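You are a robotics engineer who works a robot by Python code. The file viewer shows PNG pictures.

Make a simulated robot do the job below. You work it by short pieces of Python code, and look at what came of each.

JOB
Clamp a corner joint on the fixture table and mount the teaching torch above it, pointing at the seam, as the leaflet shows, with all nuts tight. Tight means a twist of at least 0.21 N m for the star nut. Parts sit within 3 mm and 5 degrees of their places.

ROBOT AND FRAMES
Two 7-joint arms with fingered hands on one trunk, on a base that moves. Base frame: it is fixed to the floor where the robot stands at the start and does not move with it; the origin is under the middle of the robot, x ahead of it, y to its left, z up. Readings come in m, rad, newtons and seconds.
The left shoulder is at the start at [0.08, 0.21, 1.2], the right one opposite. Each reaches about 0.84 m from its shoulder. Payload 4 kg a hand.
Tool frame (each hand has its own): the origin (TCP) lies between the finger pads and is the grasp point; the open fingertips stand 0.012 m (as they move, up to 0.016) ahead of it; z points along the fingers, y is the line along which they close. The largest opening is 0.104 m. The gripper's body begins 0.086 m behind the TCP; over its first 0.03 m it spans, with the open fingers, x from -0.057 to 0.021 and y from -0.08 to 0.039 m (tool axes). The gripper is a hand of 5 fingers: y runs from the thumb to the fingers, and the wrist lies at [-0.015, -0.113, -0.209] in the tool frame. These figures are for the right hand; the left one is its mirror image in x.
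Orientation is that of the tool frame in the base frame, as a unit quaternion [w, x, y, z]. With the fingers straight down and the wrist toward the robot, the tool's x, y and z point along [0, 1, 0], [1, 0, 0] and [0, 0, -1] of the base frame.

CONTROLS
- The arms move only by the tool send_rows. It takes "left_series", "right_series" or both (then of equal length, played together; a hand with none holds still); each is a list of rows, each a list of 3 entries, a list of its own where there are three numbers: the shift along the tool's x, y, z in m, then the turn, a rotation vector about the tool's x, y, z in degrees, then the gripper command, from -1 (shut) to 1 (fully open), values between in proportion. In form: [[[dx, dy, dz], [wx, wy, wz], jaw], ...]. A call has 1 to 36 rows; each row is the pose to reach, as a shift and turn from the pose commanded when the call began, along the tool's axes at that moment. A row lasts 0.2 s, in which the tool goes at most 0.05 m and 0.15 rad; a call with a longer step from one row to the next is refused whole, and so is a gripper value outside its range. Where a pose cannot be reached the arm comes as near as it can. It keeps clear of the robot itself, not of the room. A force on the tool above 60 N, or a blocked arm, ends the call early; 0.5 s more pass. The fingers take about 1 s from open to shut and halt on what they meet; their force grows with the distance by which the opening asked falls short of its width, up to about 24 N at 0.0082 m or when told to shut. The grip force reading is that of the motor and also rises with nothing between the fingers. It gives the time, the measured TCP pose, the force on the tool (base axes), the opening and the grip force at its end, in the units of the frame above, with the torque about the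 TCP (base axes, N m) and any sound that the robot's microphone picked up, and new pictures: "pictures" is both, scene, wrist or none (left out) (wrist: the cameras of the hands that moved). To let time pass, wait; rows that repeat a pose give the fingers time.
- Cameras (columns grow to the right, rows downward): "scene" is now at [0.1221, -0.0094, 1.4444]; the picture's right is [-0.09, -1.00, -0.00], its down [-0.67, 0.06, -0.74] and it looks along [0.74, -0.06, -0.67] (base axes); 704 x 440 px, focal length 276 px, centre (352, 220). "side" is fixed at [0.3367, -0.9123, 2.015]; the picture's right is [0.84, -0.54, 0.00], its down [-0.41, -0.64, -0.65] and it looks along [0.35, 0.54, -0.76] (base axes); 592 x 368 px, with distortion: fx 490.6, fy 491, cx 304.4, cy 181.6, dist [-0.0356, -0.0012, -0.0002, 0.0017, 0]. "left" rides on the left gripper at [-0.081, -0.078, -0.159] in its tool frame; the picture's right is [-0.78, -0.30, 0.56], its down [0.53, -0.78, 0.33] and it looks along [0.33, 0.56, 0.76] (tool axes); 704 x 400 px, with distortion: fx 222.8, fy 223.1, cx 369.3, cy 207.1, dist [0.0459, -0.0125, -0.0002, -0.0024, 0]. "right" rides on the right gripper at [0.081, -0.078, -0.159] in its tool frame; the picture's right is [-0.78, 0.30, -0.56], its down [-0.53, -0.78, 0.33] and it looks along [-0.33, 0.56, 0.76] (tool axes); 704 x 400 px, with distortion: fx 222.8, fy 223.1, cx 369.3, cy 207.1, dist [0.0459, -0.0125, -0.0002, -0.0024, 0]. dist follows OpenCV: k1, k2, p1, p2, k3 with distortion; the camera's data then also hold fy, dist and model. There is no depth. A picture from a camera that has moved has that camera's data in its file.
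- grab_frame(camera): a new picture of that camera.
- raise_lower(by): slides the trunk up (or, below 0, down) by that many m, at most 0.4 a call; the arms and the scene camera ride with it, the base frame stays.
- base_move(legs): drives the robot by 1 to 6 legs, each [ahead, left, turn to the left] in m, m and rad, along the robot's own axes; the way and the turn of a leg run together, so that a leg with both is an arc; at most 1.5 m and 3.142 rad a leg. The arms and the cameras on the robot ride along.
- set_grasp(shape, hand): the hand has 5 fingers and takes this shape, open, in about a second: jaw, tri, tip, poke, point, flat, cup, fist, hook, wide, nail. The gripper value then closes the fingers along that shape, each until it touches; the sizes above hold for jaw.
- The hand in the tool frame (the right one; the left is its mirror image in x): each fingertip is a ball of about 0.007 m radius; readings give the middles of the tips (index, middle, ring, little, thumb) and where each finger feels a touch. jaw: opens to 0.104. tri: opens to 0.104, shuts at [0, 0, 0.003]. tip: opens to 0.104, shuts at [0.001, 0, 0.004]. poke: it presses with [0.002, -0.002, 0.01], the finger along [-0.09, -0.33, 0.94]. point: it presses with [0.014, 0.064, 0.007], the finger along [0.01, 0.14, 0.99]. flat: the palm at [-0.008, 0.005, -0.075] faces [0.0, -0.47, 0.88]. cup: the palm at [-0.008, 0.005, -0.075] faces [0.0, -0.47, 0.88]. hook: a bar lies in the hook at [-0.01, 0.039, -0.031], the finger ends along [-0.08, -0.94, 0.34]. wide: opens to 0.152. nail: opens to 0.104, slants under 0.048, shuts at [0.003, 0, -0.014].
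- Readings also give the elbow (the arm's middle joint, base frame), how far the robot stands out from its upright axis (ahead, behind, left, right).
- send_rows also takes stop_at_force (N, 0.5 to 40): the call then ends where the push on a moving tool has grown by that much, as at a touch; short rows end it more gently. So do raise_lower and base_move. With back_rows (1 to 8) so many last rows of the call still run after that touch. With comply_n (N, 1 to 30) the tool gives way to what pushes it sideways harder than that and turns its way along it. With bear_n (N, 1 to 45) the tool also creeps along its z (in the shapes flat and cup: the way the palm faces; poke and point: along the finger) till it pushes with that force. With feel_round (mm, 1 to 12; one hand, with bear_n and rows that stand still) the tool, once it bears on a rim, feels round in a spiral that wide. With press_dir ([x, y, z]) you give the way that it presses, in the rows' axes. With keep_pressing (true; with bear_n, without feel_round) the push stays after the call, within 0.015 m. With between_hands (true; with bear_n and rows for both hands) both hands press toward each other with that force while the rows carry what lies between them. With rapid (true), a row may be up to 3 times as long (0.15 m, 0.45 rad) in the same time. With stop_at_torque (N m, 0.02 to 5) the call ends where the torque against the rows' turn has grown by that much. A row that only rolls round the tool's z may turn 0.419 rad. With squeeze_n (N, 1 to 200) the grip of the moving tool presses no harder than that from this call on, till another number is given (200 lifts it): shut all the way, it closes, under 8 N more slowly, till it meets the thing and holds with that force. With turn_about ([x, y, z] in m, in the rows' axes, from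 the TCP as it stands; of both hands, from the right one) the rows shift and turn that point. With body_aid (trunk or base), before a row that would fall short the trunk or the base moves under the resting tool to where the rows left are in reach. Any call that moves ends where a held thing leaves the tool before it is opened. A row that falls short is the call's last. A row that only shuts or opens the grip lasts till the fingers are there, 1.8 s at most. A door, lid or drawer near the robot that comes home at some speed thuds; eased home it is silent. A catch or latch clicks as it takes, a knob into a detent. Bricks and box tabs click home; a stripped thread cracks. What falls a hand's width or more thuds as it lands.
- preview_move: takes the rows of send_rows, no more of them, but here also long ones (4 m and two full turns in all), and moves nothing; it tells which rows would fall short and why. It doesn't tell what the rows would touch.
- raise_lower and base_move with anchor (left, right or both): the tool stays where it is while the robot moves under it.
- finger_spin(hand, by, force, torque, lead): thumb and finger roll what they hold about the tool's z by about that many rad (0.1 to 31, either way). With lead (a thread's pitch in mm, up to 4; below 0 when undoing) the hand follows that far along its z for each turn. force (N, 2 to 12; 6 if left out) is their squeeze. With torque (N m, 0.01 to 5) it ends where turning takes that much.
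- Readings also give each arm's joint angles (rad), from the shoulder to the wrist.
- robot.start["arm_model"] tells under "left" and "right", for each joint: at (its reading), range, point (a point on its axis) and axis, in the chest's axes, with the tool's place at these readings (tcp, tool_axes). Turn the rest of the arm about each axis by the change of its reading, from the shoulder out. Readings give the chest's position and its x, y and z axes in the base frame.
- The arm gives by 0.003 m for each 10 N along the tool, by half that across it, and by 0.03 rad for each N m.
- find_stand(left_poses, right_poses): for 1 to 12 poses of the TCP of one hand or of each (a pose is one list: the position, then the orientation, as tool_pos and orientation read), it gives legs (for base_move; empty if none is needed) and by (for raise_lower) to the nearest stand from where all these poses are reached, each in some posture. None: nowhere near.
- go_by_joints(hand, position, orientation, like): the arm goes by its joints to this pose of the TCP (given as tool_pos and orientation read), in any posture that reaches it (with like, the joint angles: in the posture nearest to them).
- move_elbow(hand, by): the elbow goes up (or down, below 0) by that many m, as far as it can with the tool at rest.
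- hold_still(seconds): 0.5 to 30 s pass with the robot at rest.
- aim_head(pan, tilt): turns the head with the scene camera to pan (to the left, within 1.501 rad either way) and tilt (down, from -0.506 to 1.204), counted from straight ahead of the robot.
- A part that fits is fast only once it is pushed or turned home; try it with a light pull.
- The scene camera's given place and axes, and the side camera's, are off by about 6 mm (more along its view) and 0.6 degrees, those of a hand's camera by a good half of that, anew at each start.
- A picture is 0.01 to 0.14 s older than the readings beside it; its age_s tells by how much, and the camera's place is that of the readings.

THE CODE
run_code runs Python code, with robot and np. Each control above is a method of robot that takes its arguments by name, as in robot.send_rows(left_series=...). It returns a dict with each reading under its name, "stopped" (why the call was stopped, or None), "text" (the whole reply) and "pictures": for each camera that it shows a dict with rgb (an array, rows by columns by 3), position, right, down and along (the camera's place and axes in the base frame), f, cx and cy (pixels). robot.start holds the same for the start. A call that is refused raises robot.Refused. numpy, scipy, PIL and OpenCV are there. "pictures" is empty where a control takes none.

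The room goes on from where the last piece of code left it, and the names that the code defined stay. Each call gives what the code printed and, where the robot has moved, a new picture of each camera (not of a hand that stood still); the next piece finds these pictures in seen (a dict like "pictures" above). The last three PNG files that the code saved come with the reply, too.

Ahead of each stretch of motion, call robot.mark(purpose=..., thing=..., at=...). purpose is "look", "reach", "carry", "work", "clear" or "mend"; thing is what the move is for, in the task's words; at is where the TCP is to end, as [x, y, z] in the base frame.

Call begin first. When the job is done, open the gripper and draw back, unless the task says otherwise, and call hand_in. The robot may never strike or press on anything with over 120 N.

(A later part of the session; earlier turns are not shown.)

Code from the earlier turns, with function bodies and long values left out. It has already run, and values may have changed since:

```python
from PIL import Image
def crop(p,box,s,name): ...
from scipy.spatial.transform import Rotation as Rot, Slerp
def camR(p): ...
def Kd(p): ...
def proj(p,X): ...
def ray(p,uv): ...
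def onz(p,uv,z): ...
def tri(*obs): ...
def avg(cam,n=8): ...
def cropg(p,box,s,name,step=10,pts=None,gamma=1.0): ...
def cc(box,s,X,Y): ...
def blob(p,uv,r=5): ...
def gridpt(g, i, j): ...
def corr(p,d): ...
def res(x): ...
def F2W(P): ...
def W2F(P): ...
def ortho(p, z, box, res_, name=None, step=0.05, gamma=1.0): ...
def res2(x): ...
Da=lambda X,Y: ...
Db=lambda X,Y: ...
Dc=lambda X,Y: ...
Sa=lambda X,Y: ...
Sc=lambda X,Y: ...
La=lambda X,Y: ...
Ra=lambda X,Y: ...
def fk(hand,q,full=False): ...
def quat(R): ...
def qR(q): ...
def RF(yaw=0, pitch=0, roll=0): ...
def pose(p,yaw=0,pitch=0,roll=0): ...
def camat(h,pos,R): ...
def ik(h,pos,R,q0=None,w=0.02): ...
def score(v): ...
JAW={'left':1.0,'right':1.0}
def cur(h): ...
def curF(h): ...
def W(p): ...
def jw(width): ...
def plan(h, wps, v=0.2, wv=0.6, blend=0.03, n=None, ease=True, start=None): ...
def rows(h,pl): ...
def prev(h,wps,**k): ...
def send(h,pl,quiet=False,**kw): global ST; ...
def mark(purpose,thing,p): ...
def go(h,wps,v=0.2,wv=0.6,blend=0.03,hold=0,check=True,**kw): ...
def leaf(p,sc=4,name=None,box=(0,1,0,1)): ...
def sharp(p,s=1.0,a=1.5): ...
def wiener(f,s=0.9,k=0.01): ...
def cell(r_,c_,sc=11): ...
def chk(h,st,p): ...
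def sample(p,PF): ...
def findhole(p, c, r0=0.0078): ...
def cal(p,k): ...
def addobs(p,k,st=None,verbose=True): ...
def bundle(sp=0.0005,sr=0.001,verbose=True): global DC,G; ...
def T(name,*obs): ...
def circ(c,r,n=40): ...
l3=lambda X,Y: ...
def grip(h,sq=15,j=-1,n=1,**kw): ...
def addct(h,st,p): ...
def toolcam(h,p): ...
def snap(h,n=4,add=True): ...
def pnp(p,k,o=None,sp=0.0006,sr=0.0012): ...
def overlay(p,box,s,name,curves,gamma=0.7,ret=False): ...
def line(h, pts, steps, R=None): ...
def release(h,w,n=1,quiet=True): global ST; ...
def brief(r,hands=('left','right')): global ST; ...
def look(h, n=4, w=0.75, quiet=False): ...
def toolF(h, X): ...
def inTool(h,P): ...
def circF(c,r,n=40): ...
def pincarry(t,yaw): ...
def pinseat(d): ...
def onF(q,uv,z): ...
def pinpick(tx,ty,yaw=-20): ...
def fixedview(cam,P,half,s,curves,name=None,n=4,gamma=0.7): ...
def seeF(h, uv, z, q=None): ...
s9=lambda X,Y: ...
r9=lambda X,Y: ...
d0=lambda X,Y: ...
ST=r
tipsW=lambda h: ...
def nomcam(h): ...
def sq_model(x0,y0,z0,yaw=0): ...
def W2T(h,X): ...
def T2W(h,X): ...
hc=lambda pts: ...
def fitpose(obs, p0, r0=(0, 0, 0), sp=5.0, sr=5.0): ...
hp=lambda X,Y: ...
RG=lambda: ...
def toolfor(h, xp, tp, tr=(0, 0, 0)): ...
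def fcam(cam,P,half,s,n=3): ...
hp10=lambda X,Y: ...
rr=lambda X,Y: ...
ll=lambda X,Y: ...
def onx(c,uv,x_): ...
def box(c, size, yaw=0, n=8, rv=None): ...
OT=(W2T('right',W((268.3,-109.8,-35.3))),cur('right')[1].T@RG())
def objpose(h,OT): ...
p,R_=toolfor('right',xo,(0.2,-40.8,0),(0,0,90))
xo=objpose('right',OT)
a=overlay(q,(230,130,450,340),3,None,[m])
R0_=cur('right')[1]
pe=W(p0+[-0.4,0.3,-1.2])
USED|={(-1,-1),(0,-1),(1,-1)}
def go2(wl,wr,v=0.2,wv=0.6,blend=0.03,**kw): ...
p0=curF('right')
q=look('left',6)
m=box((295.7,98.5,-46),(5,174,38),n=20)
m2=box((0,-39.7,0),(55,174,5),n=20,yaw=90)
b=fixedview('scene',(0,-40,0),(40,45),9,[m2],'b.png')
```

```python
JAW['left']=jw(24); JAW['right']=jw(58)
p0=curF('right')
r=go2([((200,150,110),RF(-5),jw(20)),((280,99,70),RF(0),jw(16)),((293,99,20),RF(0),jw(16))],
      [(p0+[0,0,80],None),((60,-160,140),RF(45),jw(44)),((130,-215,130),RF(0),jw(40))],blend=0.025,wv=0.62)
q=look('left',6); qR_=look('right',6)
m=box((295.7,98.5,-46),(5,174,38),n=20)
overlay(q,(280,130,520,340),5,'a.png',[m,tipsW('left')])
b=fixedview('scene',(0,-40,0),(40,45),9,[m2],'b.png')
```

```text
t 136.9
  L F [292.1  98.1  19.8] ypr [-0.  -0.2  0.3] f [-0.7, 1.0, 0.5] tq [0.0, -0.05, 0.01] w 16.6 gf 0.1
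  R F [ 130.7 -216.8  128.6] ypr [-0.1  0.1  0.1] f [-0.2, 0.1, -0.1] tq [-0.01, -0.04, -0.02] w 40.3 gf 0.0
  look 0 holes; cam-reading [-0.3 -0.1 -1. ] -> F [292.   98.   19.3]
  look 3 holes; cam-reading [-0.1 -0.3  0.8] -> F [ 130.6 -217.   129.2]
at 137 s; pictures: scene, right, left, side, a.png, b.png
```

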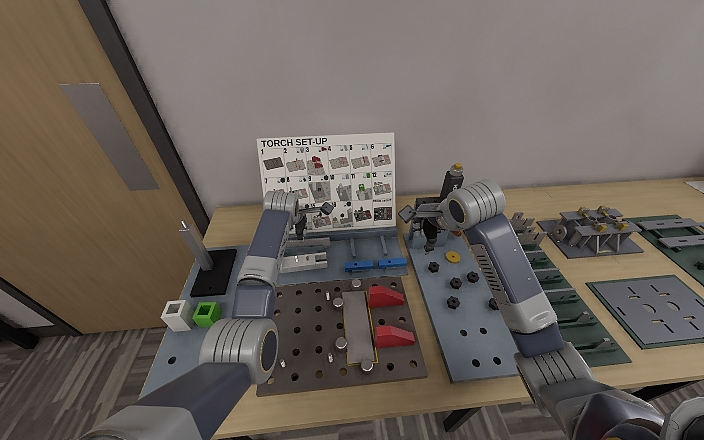

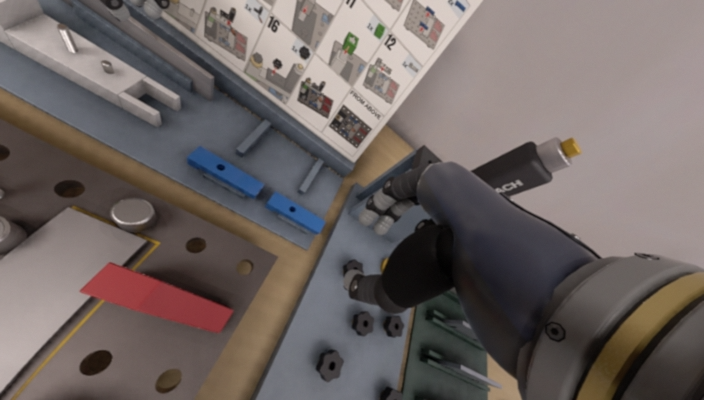

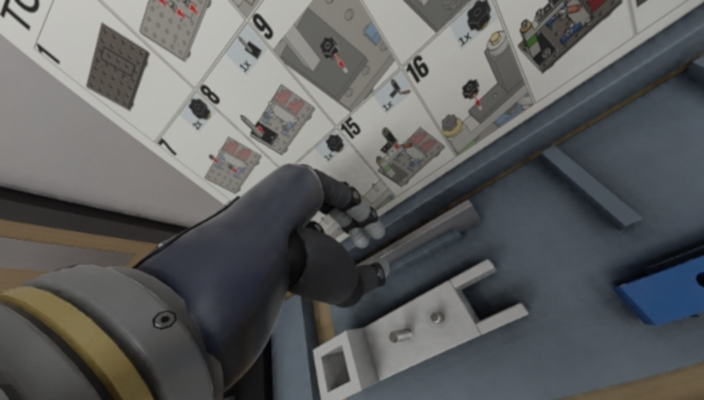

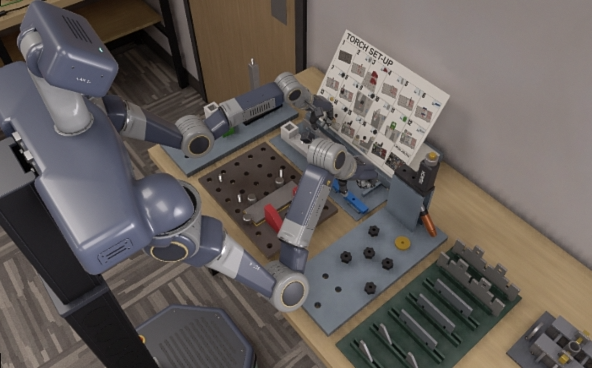

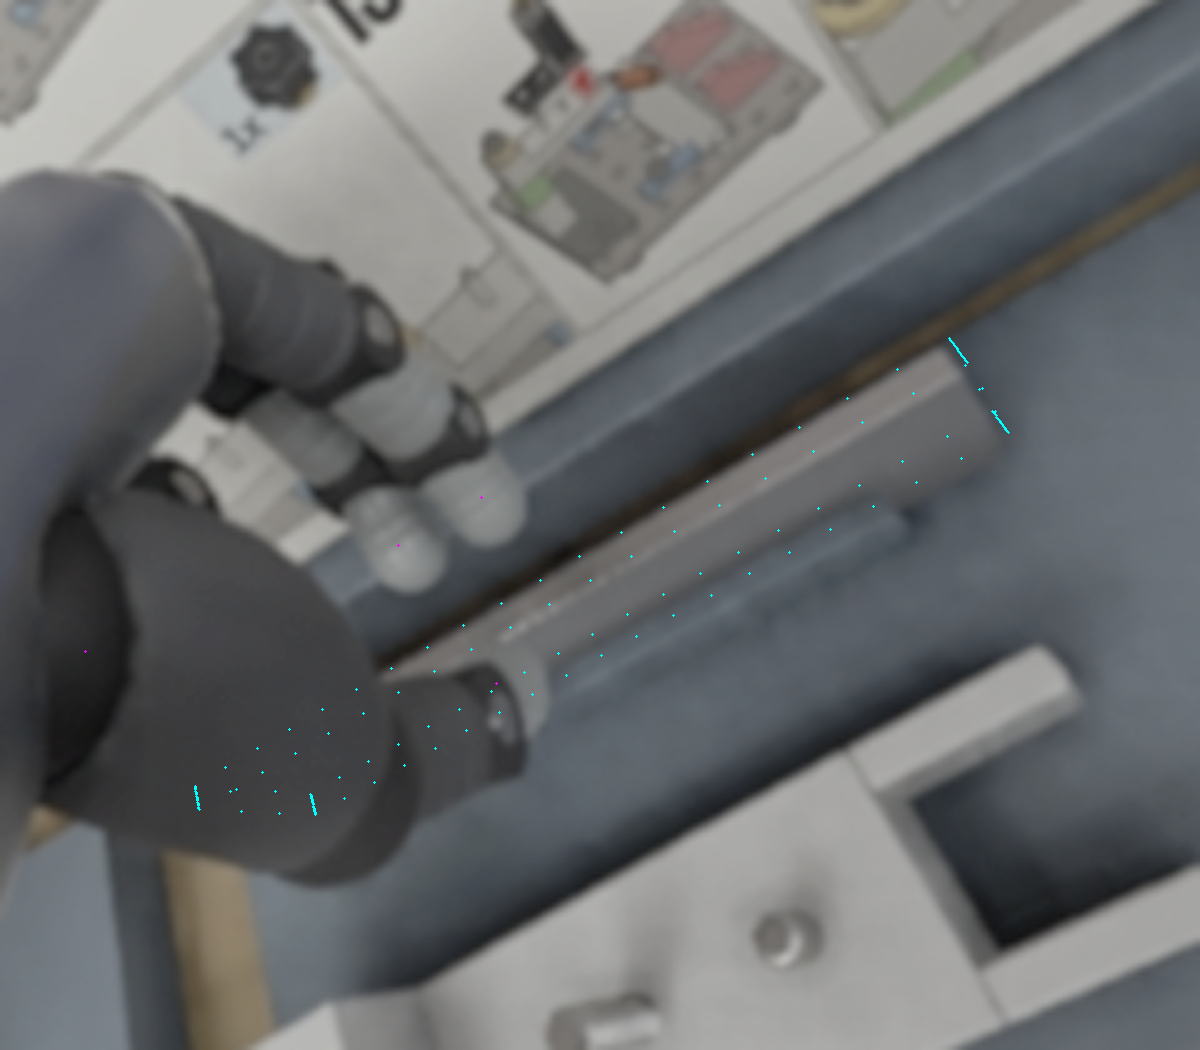

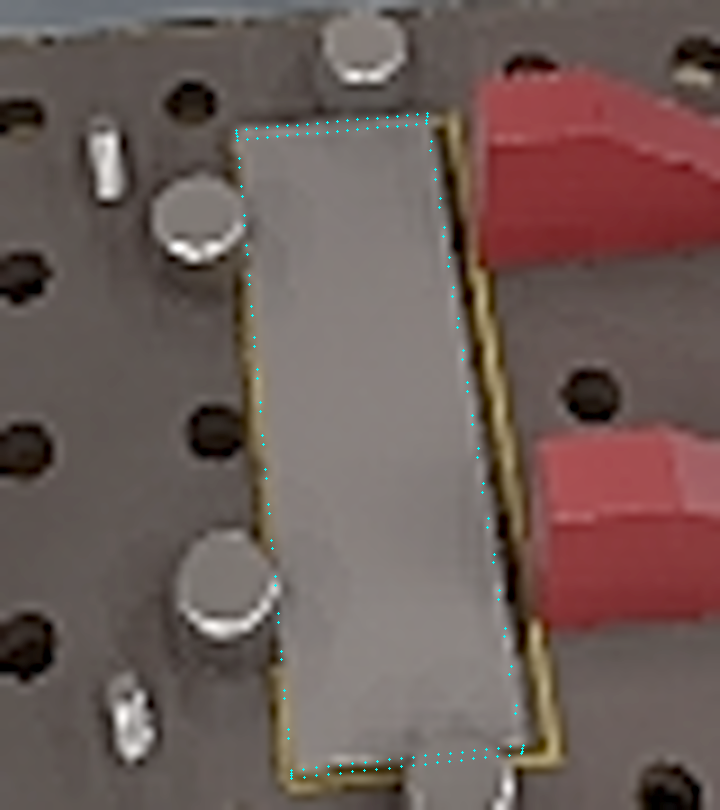

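```python
a=overlay(qR_,(180,50,240,110),10,None,[]); b=overlay(q,(440,180,500,240),10,None,[]); 
Image.fromarray(np.hstack([a,b])).save('a.png')
qU=q
lq=lambda X,Y:(qU,cc((280,130),5,X,Y))
T('top near right',lq(958,373),ll(390,353))
T('bot near right',lq(1005,450),Db(546,315))
```

```text
top near right [291.1  13.5  -5.1]  res [ 0.2  0.  -0.1  0. ]
bot near right [292.4  12.7 -44.1]  res [-0.4 -2.6 -0.7  0.3]
at 137 s; pictures: a.png
```

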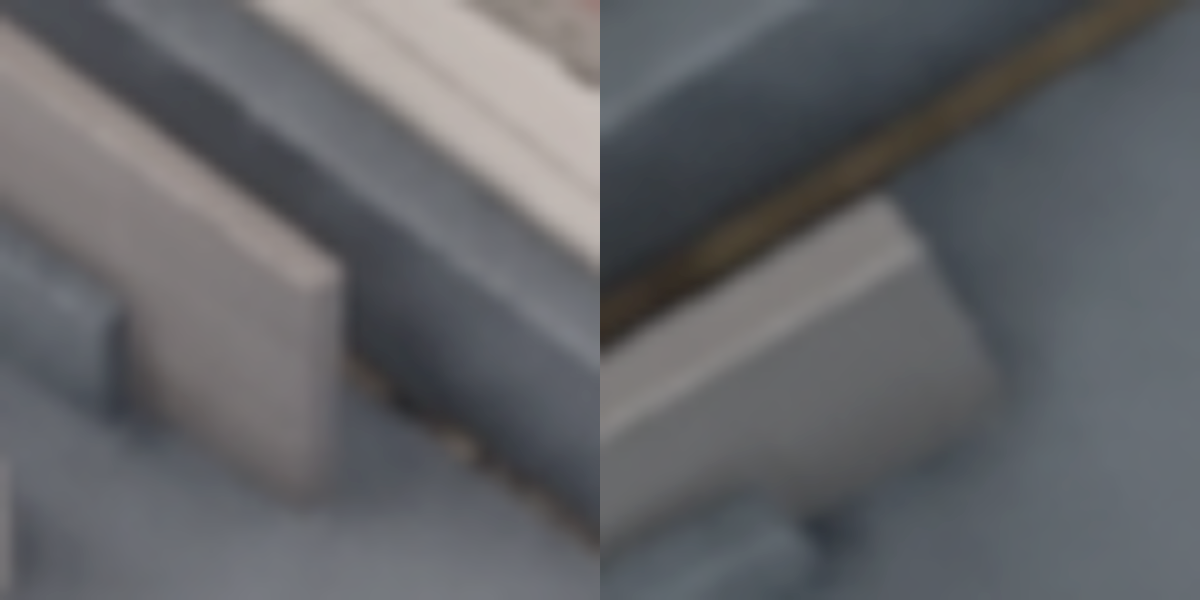

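```python
ra=lambda X,Y:(qR_,cc((180,50),10,X,Y)); lb=lambda X,Y:(qU,cc((440,180),10,X-600,Y))
T('top near',ra(318,292),lb(925,245),ll(390,353))
T('top far',ra(346,265),lb(886,192))
T('bot near',ra(310,505),lb(1008,402))
T('slot top near',ra(108,312),lb(812,545))
```

```text
top near [292.   12.7  -6. ]  res [-0.6  0.2 -0.2 -0.8  0.  -0.1]
top far [296.7  12.6  -3.9]  res [-0.8  0.1  0.  -1.1]
bot near [291.7  13.2 -46.5]  res [-0.9  0.1  0.1 -1.3]
slot top near [280.9  32.4 -21.9]  res [-1.5 -0.   0.3 -1.8]
at 137 s; pictures: none, as the robot has not moved
```

```python
r=send('left',line('left',[(295.3,100,5),(295.3,100,-9.5)],[5,5],R=RF(0)),stop_at_force=4)
if not r['stopped']:
    r=grip('left',22)
q=look('left',4)
m=box((295.3,100,-50.7),(6,174,45),n=20)
overlay(q,(280,160,520,340),4,'a.png',[m,tipsW('left')])
```

```text
t 138.5
  L F [295.9  99.5  -9.8] ypr [-0.   0.2 -0.3] f [0.2, 0.9, 0.3] tq [-0.01, -0.01, 0.01] w 16.6 gf 0.0
t 139.6
  L F [296.  100.6  -9. ] ypr [-0.   0.2 -0.3] f [-0.8, -0.5, 0.7] tq [0.0, -0.03, 0.01] w 0.9 gf 22.2
  > left_touch: [[-0.0093, 0.0018, 0.0037], [0.0088, 0.0018, 0.0032], -, -, [-0.0003, -0.0038, 0.0025]]
  tips [[-9.3, 5.7, 3.7], [8.6, 6.0, 4.6], [-0.2, -9.3, 2.8]]
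  look 0 holes; cam-reading [ 1.5 -0.6 -0.6] -> F [296.7 100.2  -9.3]
at 140 s; pictures: scene, left, side, a.png
```

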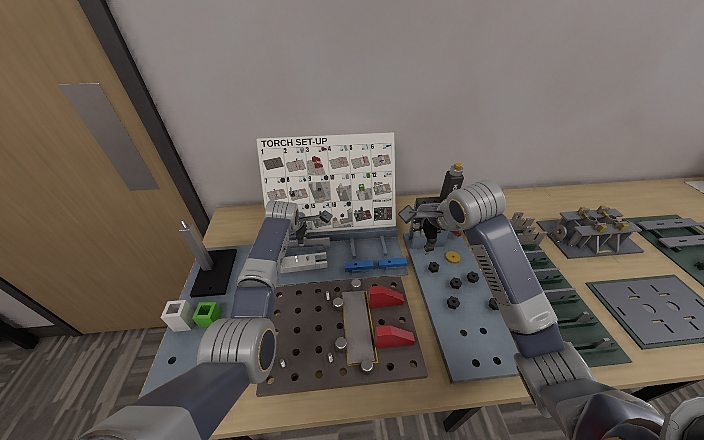

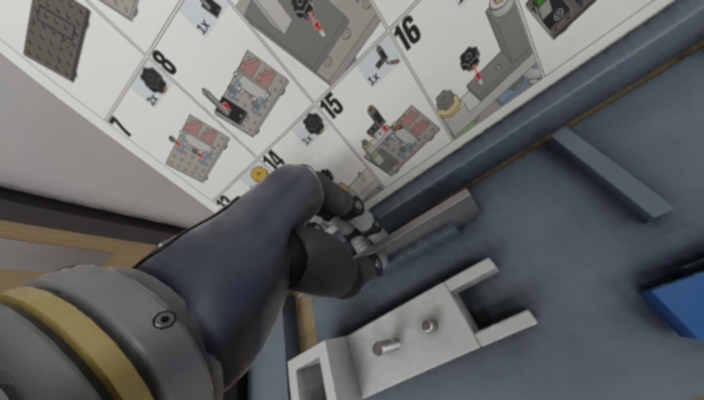

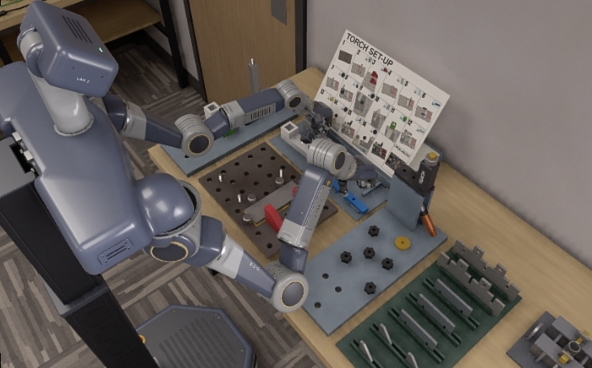

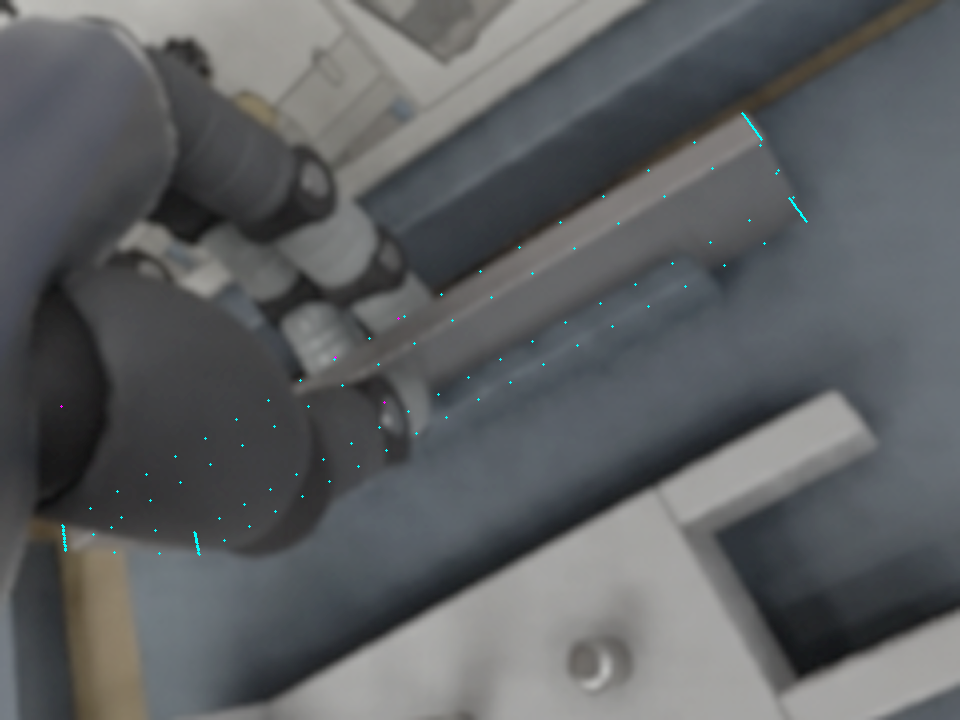

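```python
OT=(W2T('left',W((295.6,100,-50.7))),cur('left')[1].T@RG())
p0=curF('left'); mark('carry','upright plate',(0,-73,41))
r=go('left',[(p0+[0,0,36],None)],v=0.07)
r=go('left',[((285,98,70),RF(0)),((210,70,125),RF(-20)),((30,-50,130),RF(-85)),((0,-64,110),RF(-90)),((0,-67,56),RF(-90))],v=0.16,wv=0.55,blend=0.02)
q=look('left',6); xo=objpose('left',OT); print(xo)
m=box(xo[:3],(6,174,45),n=20,rv=xo[3:])
overlay(q,(280,160,520,340),5,'a.png',[m])
a=fixedview('scene',xo[:3]+[0,0,20],(35,50),8,[m]); b=fixedview('side',xo[:3]+[0,0,20],(50,50),8,[m]); Image.fromarray(np.hstack([a,b])).save('b.png')
```

```text
t 141.0
  L F [297.5 100.5  26. ] ypr [-0.   0.1 -0.3] f [-0.2, -0.1, -3.7] tq [0.02, -0.02, 0.01] w 0.5 gf 21.9
  > left_touch: [[-0.0043, 0.0036, 0.0039], [0.0116, 0.0002, 0.002], -, -, [0.001, -0.0034, 0.0033]]
t 145.5
  L F [ -1.7 -68.2  56.4] ypr [-90.   -0.   -0.1] f [0.4, -0.5, -3.4] tq [-0.02, -0.01, -0.04] w 0.0 gf 21.4
  > left_touch: [[-0.0087, 0.0007, 0.0034], [0.0122, 0.0021, 0.0032], -, -, [0.0011, -0.0048, 0.0033]]
  look 3 holes; cam-reading [-0.2 -0.3  0.2] -> F [ -1.9 -68.5  56.5]
[ -1.9552 -67.1415  15.1154   0.3674   0.0415 -89.9968]
at 145 s; pictures: scene, left, side, a.png, b.png
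```

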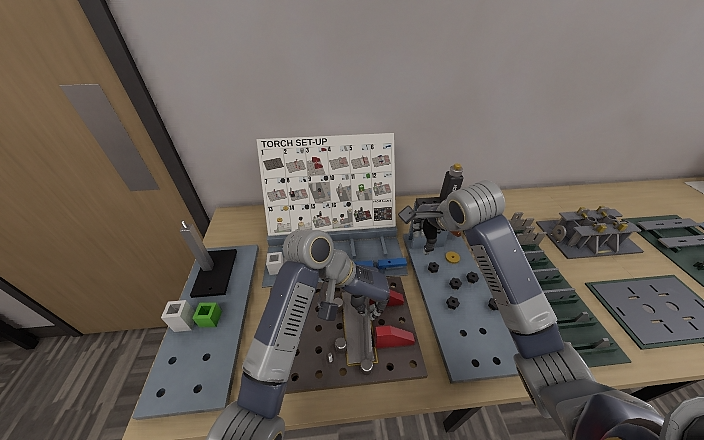

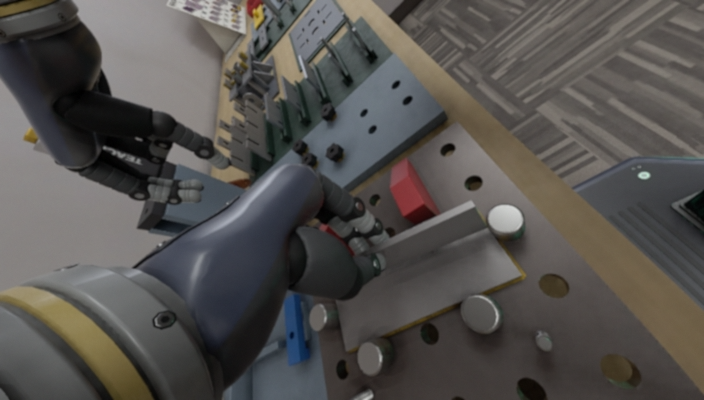

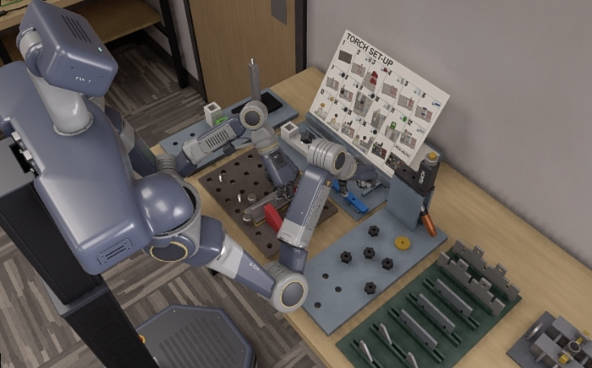

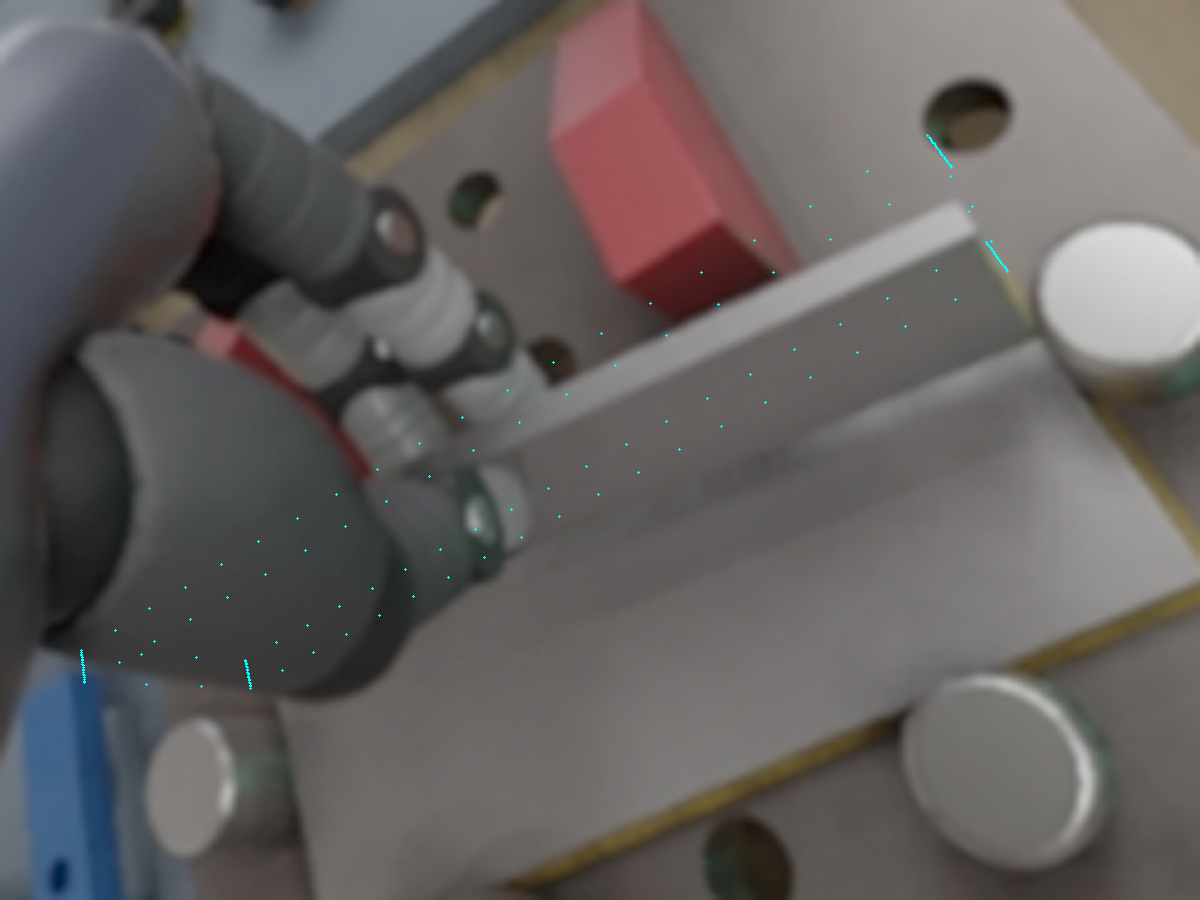

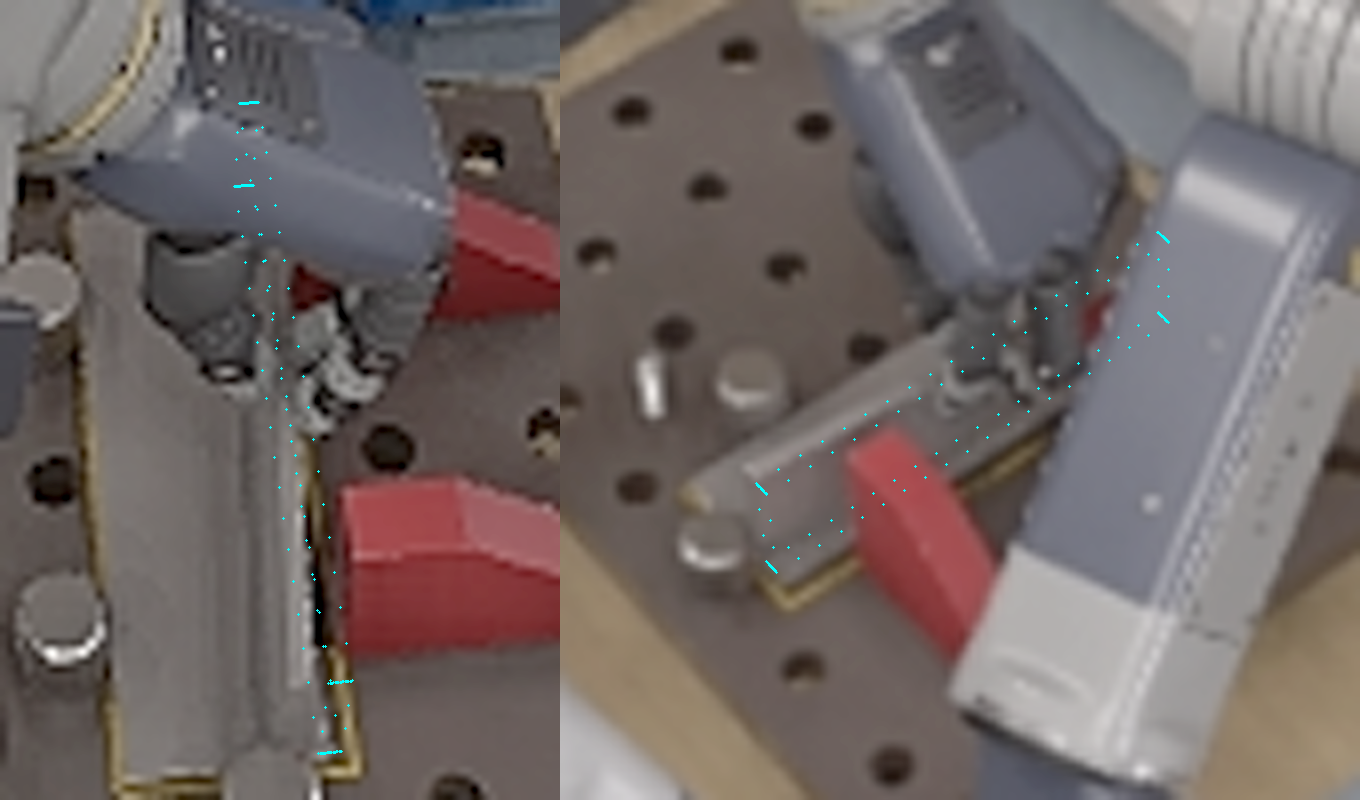

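```python
qR_=look('right',6); print(np.array(ST['left_fingertips'])[[0,1,4]]*1000)
overlay(qR_,(0,150,260,400),5,'a.png',[m])
fixedview('scene',xo[:3]+[-40,0,20],(20,35),14,[],'b.png',n=8)
```

```text
look 2 holes; cam-reading [ 0.1 -0.4  1.2] -> F [ 130.6 -217.5  129.5]
[[-10.6   4.5   4. ]
 [ 10.6   6.1   4.1]
 [  2.   -9.8   2.9]]
at 145 s; pictures: a.png, b.png
```

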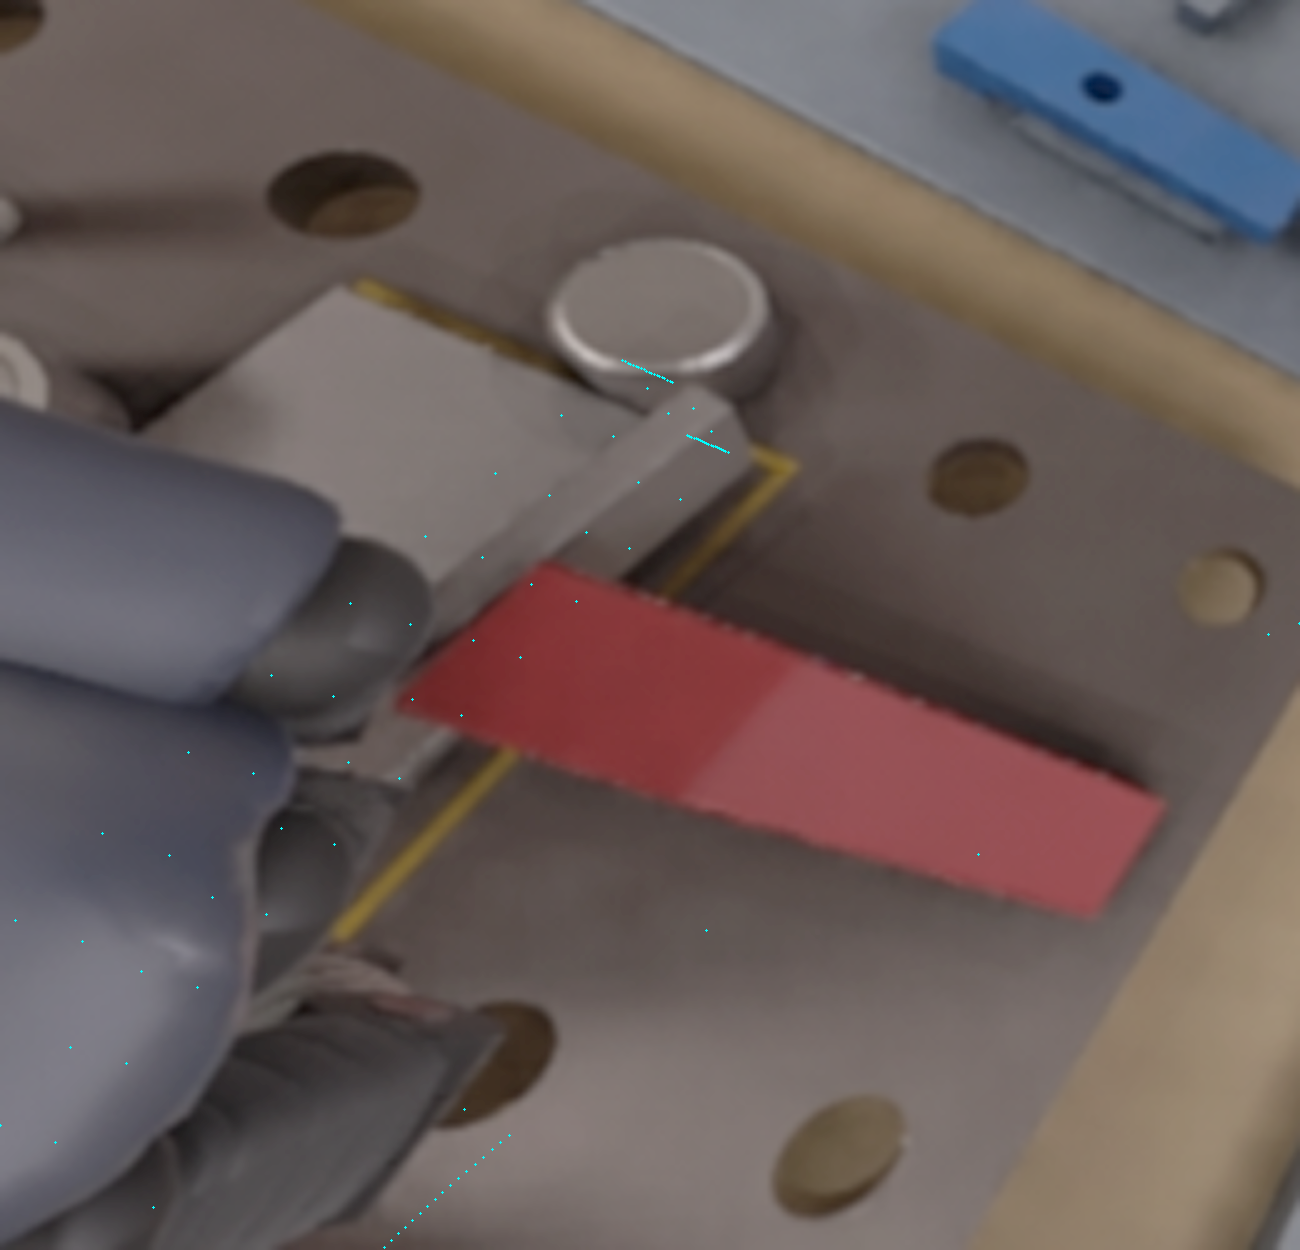

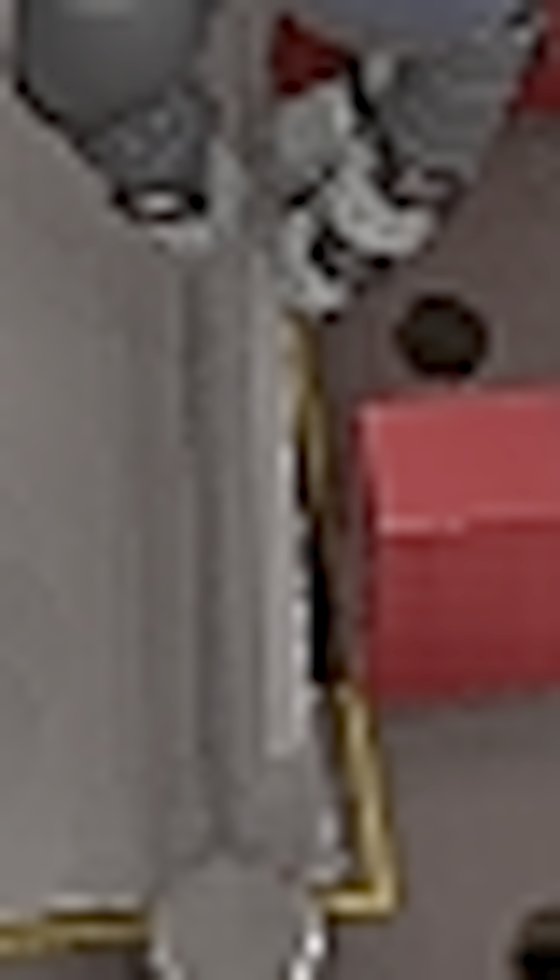

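```python
Sx,sp_=fcam('scene',xo[:3]+[-40,0,20],(20,35),14)
lp=lambda X,Y:cc((280,160),5,X,Y); rp=lambda X,Y:cc((0,150),5,X,Y)
ob_=[(q,(3,-87,45),lp(955,200),.4),(q,(-3,-87,45),lp(975,233),.4),(q,(-3,-87,0),lp(1035,335),.5),
(qR_,(-3,87,45),rp(686,381),1),(qR_,(3,87,45),rp(732,403),1),(qR_,(3,87,0),rp(753,462),1),(Sx,(-3,-87,45),sp_(266,757),.5),(Sx,(3,-87,45),sp_(305,752),.5)]
xp=fitpose(ob_,xo[:3],r0=(0,0,-95),sr=10)
def corners(xp,pts):
    Rm=Rot.from_rotvec(xp[3:],degrees=True).as_matrix(); return np.array(pts)@Rm.T+xp[:3]
print(corners(xp,[(3,-87,0),(3,87,0),(3,-87,45),(3,87,45),(3,60,45)]))
m=box(xp[:3],(6,174,45),n=20,rv=xp[3:])
overlay(q,(280,160,520,340),4,'a.png',[m])
```

```text
pose [ -0.36 -63.47  10.57   2.2    2.46 -94.5 ] res [-0.  -0.4  0.3  0.5  0.4  0.2 -0.1 -0.3 -0.5  0.   1.3  0.1  1.4 -1.2  1.7 -0.5]
[[-87.3291 -59.6053  10.8401]
 [ 86.1279 -73.3144   9.9909]
 [-87.2916 -61.9143  55.7808]
 [ 86.1655 -75.6234  54.9316]
 [ 59.2497 -73.4961  55.0634]]
at 145 s; pictures: a.png
```

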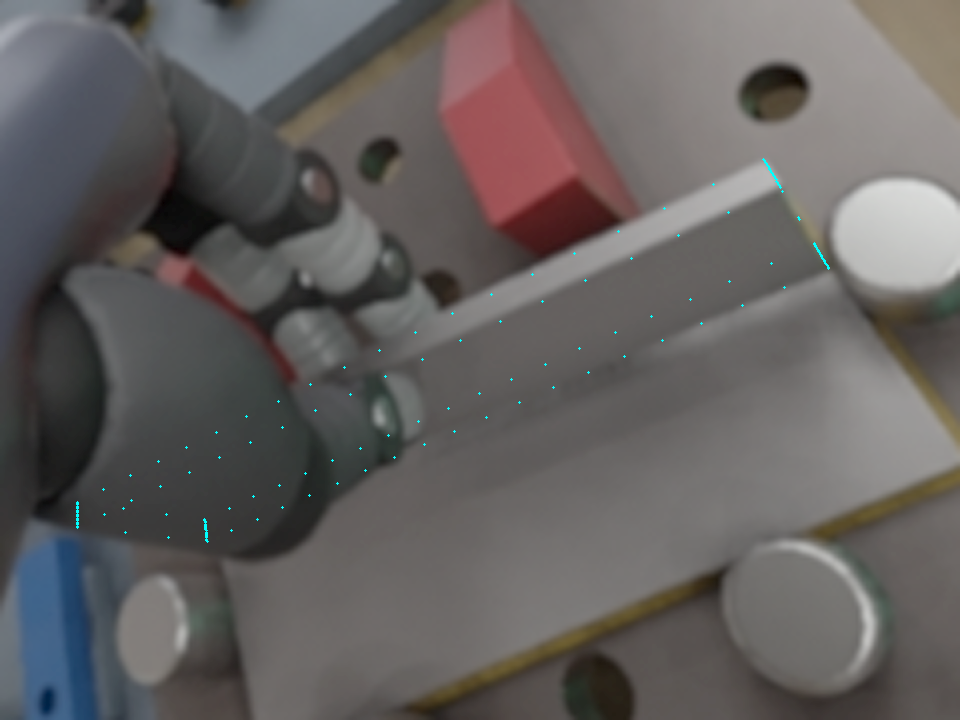

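```python
OT=(W2T('left',W(xp[:3])),cur('left')[1].T@RG()@Rot.from_rotvec(xp[3:],degrees=True).as_matrix())
p,R_=toolfor('left',xp,(0,-72.6,10.5),(0,0,-90)); print(p)
r=go('left',[(p,R_)],v=0.015,wv=0.15,check=False)
q=look('left',4); qR_=look('right',4); xo=objpose('left',OT); print(xo)
m=box(xo[:3],(6,174,45),n=20,rv=xo[3:])
a=overlay(q,(400,170,520,270),6,None,[m]); b=overlay(qR_,(70,200,190,300),6,None,[m]); Image.fromarray(np.hstack([a,b])).save('a.png')
```

```text
[ -1.3855 -75.3441  56.6362]
t 147.3
  L F [ -0.4 -73.5  55.6] ypr [-85.7   2.7   0.1] f [0.3, 1.2, -3.0] tq [0.0, -0.01, -0.1] w 0.0 gf 22.0
  > left_touch: [[-0.0047, 0.0009, 0.0047], [0.0087, 0.0004, 0.0028], -, -, [-0.0007, -0.0044, 0.0029]]
  look 3 holes; cam-reading [-0.1 -0.9  0.6] -> F [ -0.5 -74.1  56.1]
  look 2 holes; cam-reading [ 0.2 -0.5  1.1] -> F [ 130.7 -217.   129.4]
[  1.0128 -71.3218   9.9425   0.1848  -0.0345 -90.1096]
at 147 s; pictures: scene, left, side, a.png
```

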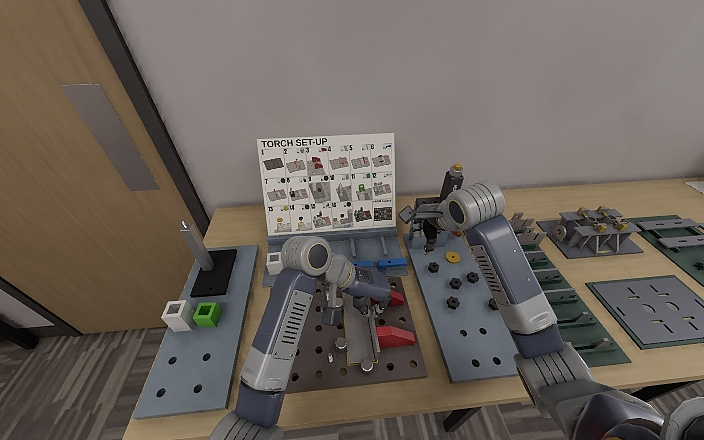

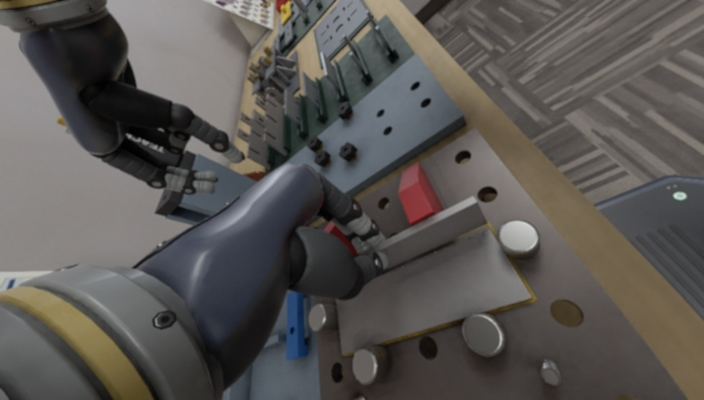

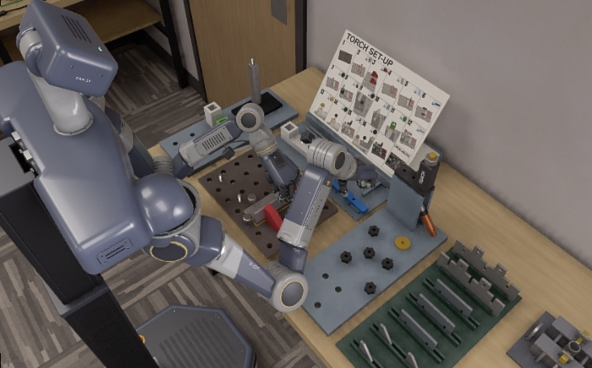

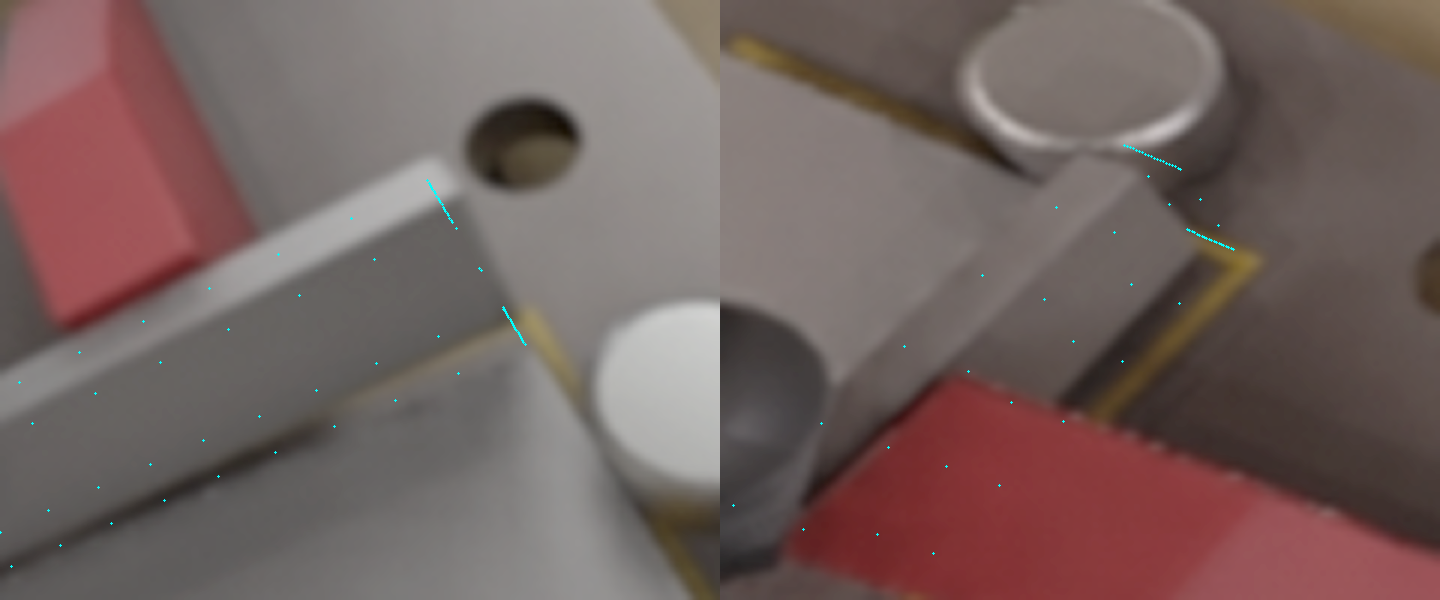

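```python
p0=curF('left'); R_=RG()@Rot.from_euler('z',-2.3,degrees=True).as_matrix()@RG().T@cur('left')[1]
r=go('left',[(p0+[0,-2.6,0],R_)],v=0.015,wv=0.1,check=False)
q=look('left',4); qR_=look('right',4)
m=box((0,-73.2,10),(6,174,45),n=20,yaw=90)
a=overlay(q,(400,170,520,270),6,None,[m]); b=overlay(qR_,(70,200,190,300),6,None,[m]); Image.fromarray(np.hstack([a,b])).save('a.png')
```

```text
t 148.8
  L F [ -0.4 -75.1  56.3] ypr [-87.8   2.5   0.3] f [0.2, 4.4, -4.8] tq [-0.02, 0.04, -0.01] w 0.0 gf 22.0
  > left_touch: [[-0.0074, 0.0004, 0.0043], [0.0112, 0.001, 0.003], -, -, [0.0004, -0.0067, 0.0032]]
  look 2 holes; cam-reading [-0.7 -1.1 -0.2] -> F [ -1.  -75.9  56.2]
  look 2 holes; cam-reading [-0.2 -0.6  1.5] -> F [ 130.6 -216.7  129.6]
at 149 s; pictures: scene, side, a.png
```

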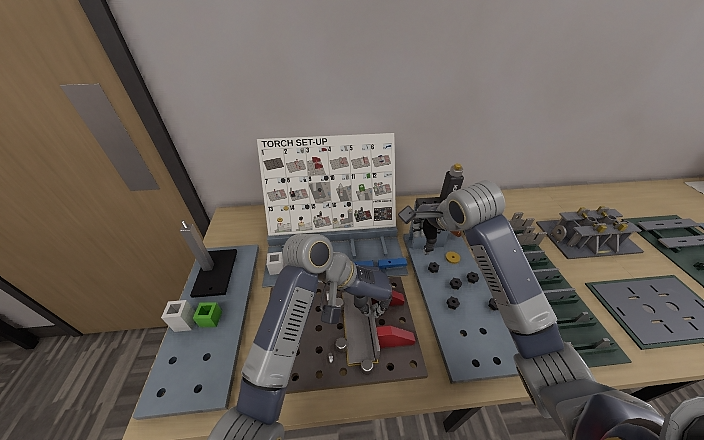

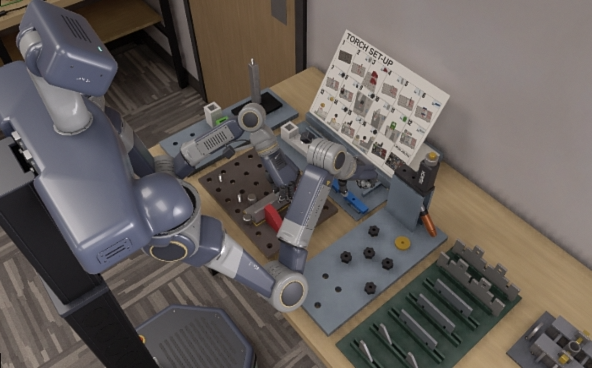

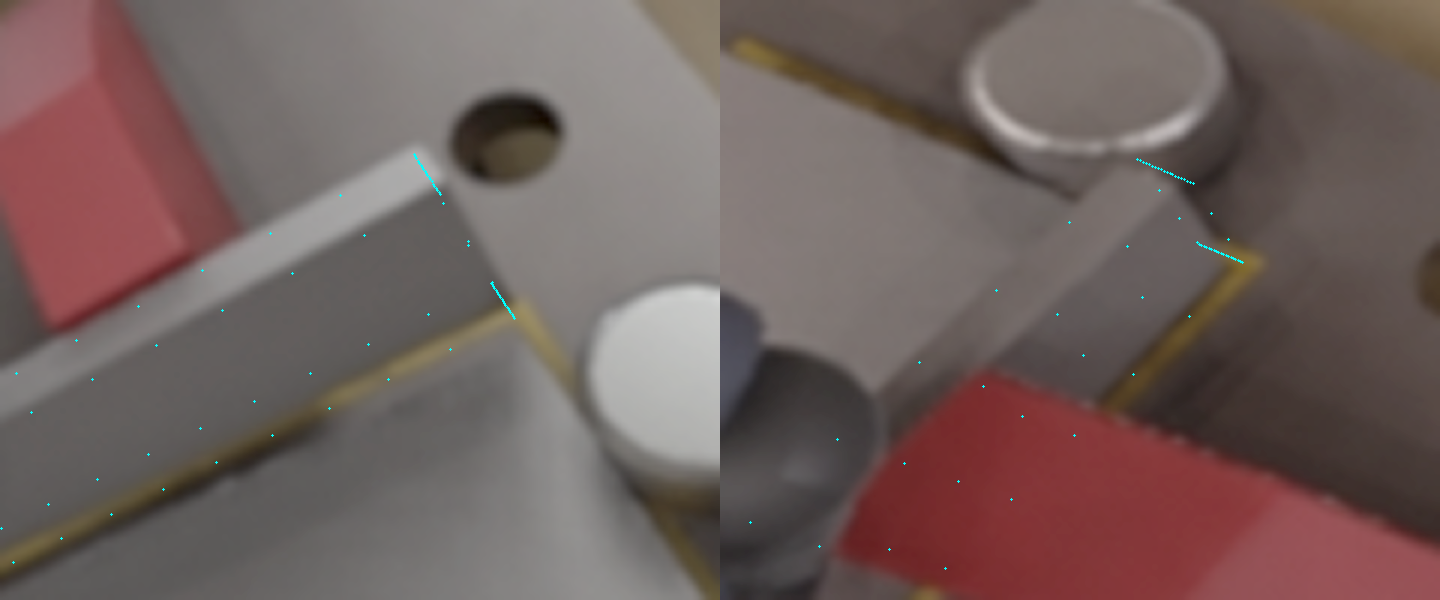

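```python
p0=curF('left')
r=send('left',line('left',[p0+[0.8,0.4,-3],p0+[0.8,0.4,-8],p0+[0.8,0.4,-15]],[2,2.5,1.5]),stop_at_force=8)
q=look('left',4); qR_=look('right',4)
m=box((0,-73.2,0),(6,174,45),n=20,yaw=90)
a=overlay(q,(400,170,520,270),6,None,[m]); b=overlay(qR_,(70,200,190,300),6,None,[m]); Image.fromarray(np.hstack([a,b])).save('a.png')
```

```text
t 151.1
  L F [  1.4 -76.   42.2] ypr [-87.7   2.8   0.1] f [0.4, 0.0, -1.3] tq [-0.04, 0.03, 0.0] w 0.0 gf 22.1
  > left_touch: [[-0.0106, -0.0005, 0.0033], [0.0108, -0.0002, 0.0037], -, -, [-0.0002, -0.0057, 0.0022]]
  look 2 holes; cam-reading [-1.1 -0.7 -0.1] -> F [  0.5 -76.5  42.1]
  look 2 holes; cam-reading [ 0.1 -0.6  1. ] -> F [ 130.6 -217.5  129.3]
at 151 s; pictures: scene, left, side, a.png
```

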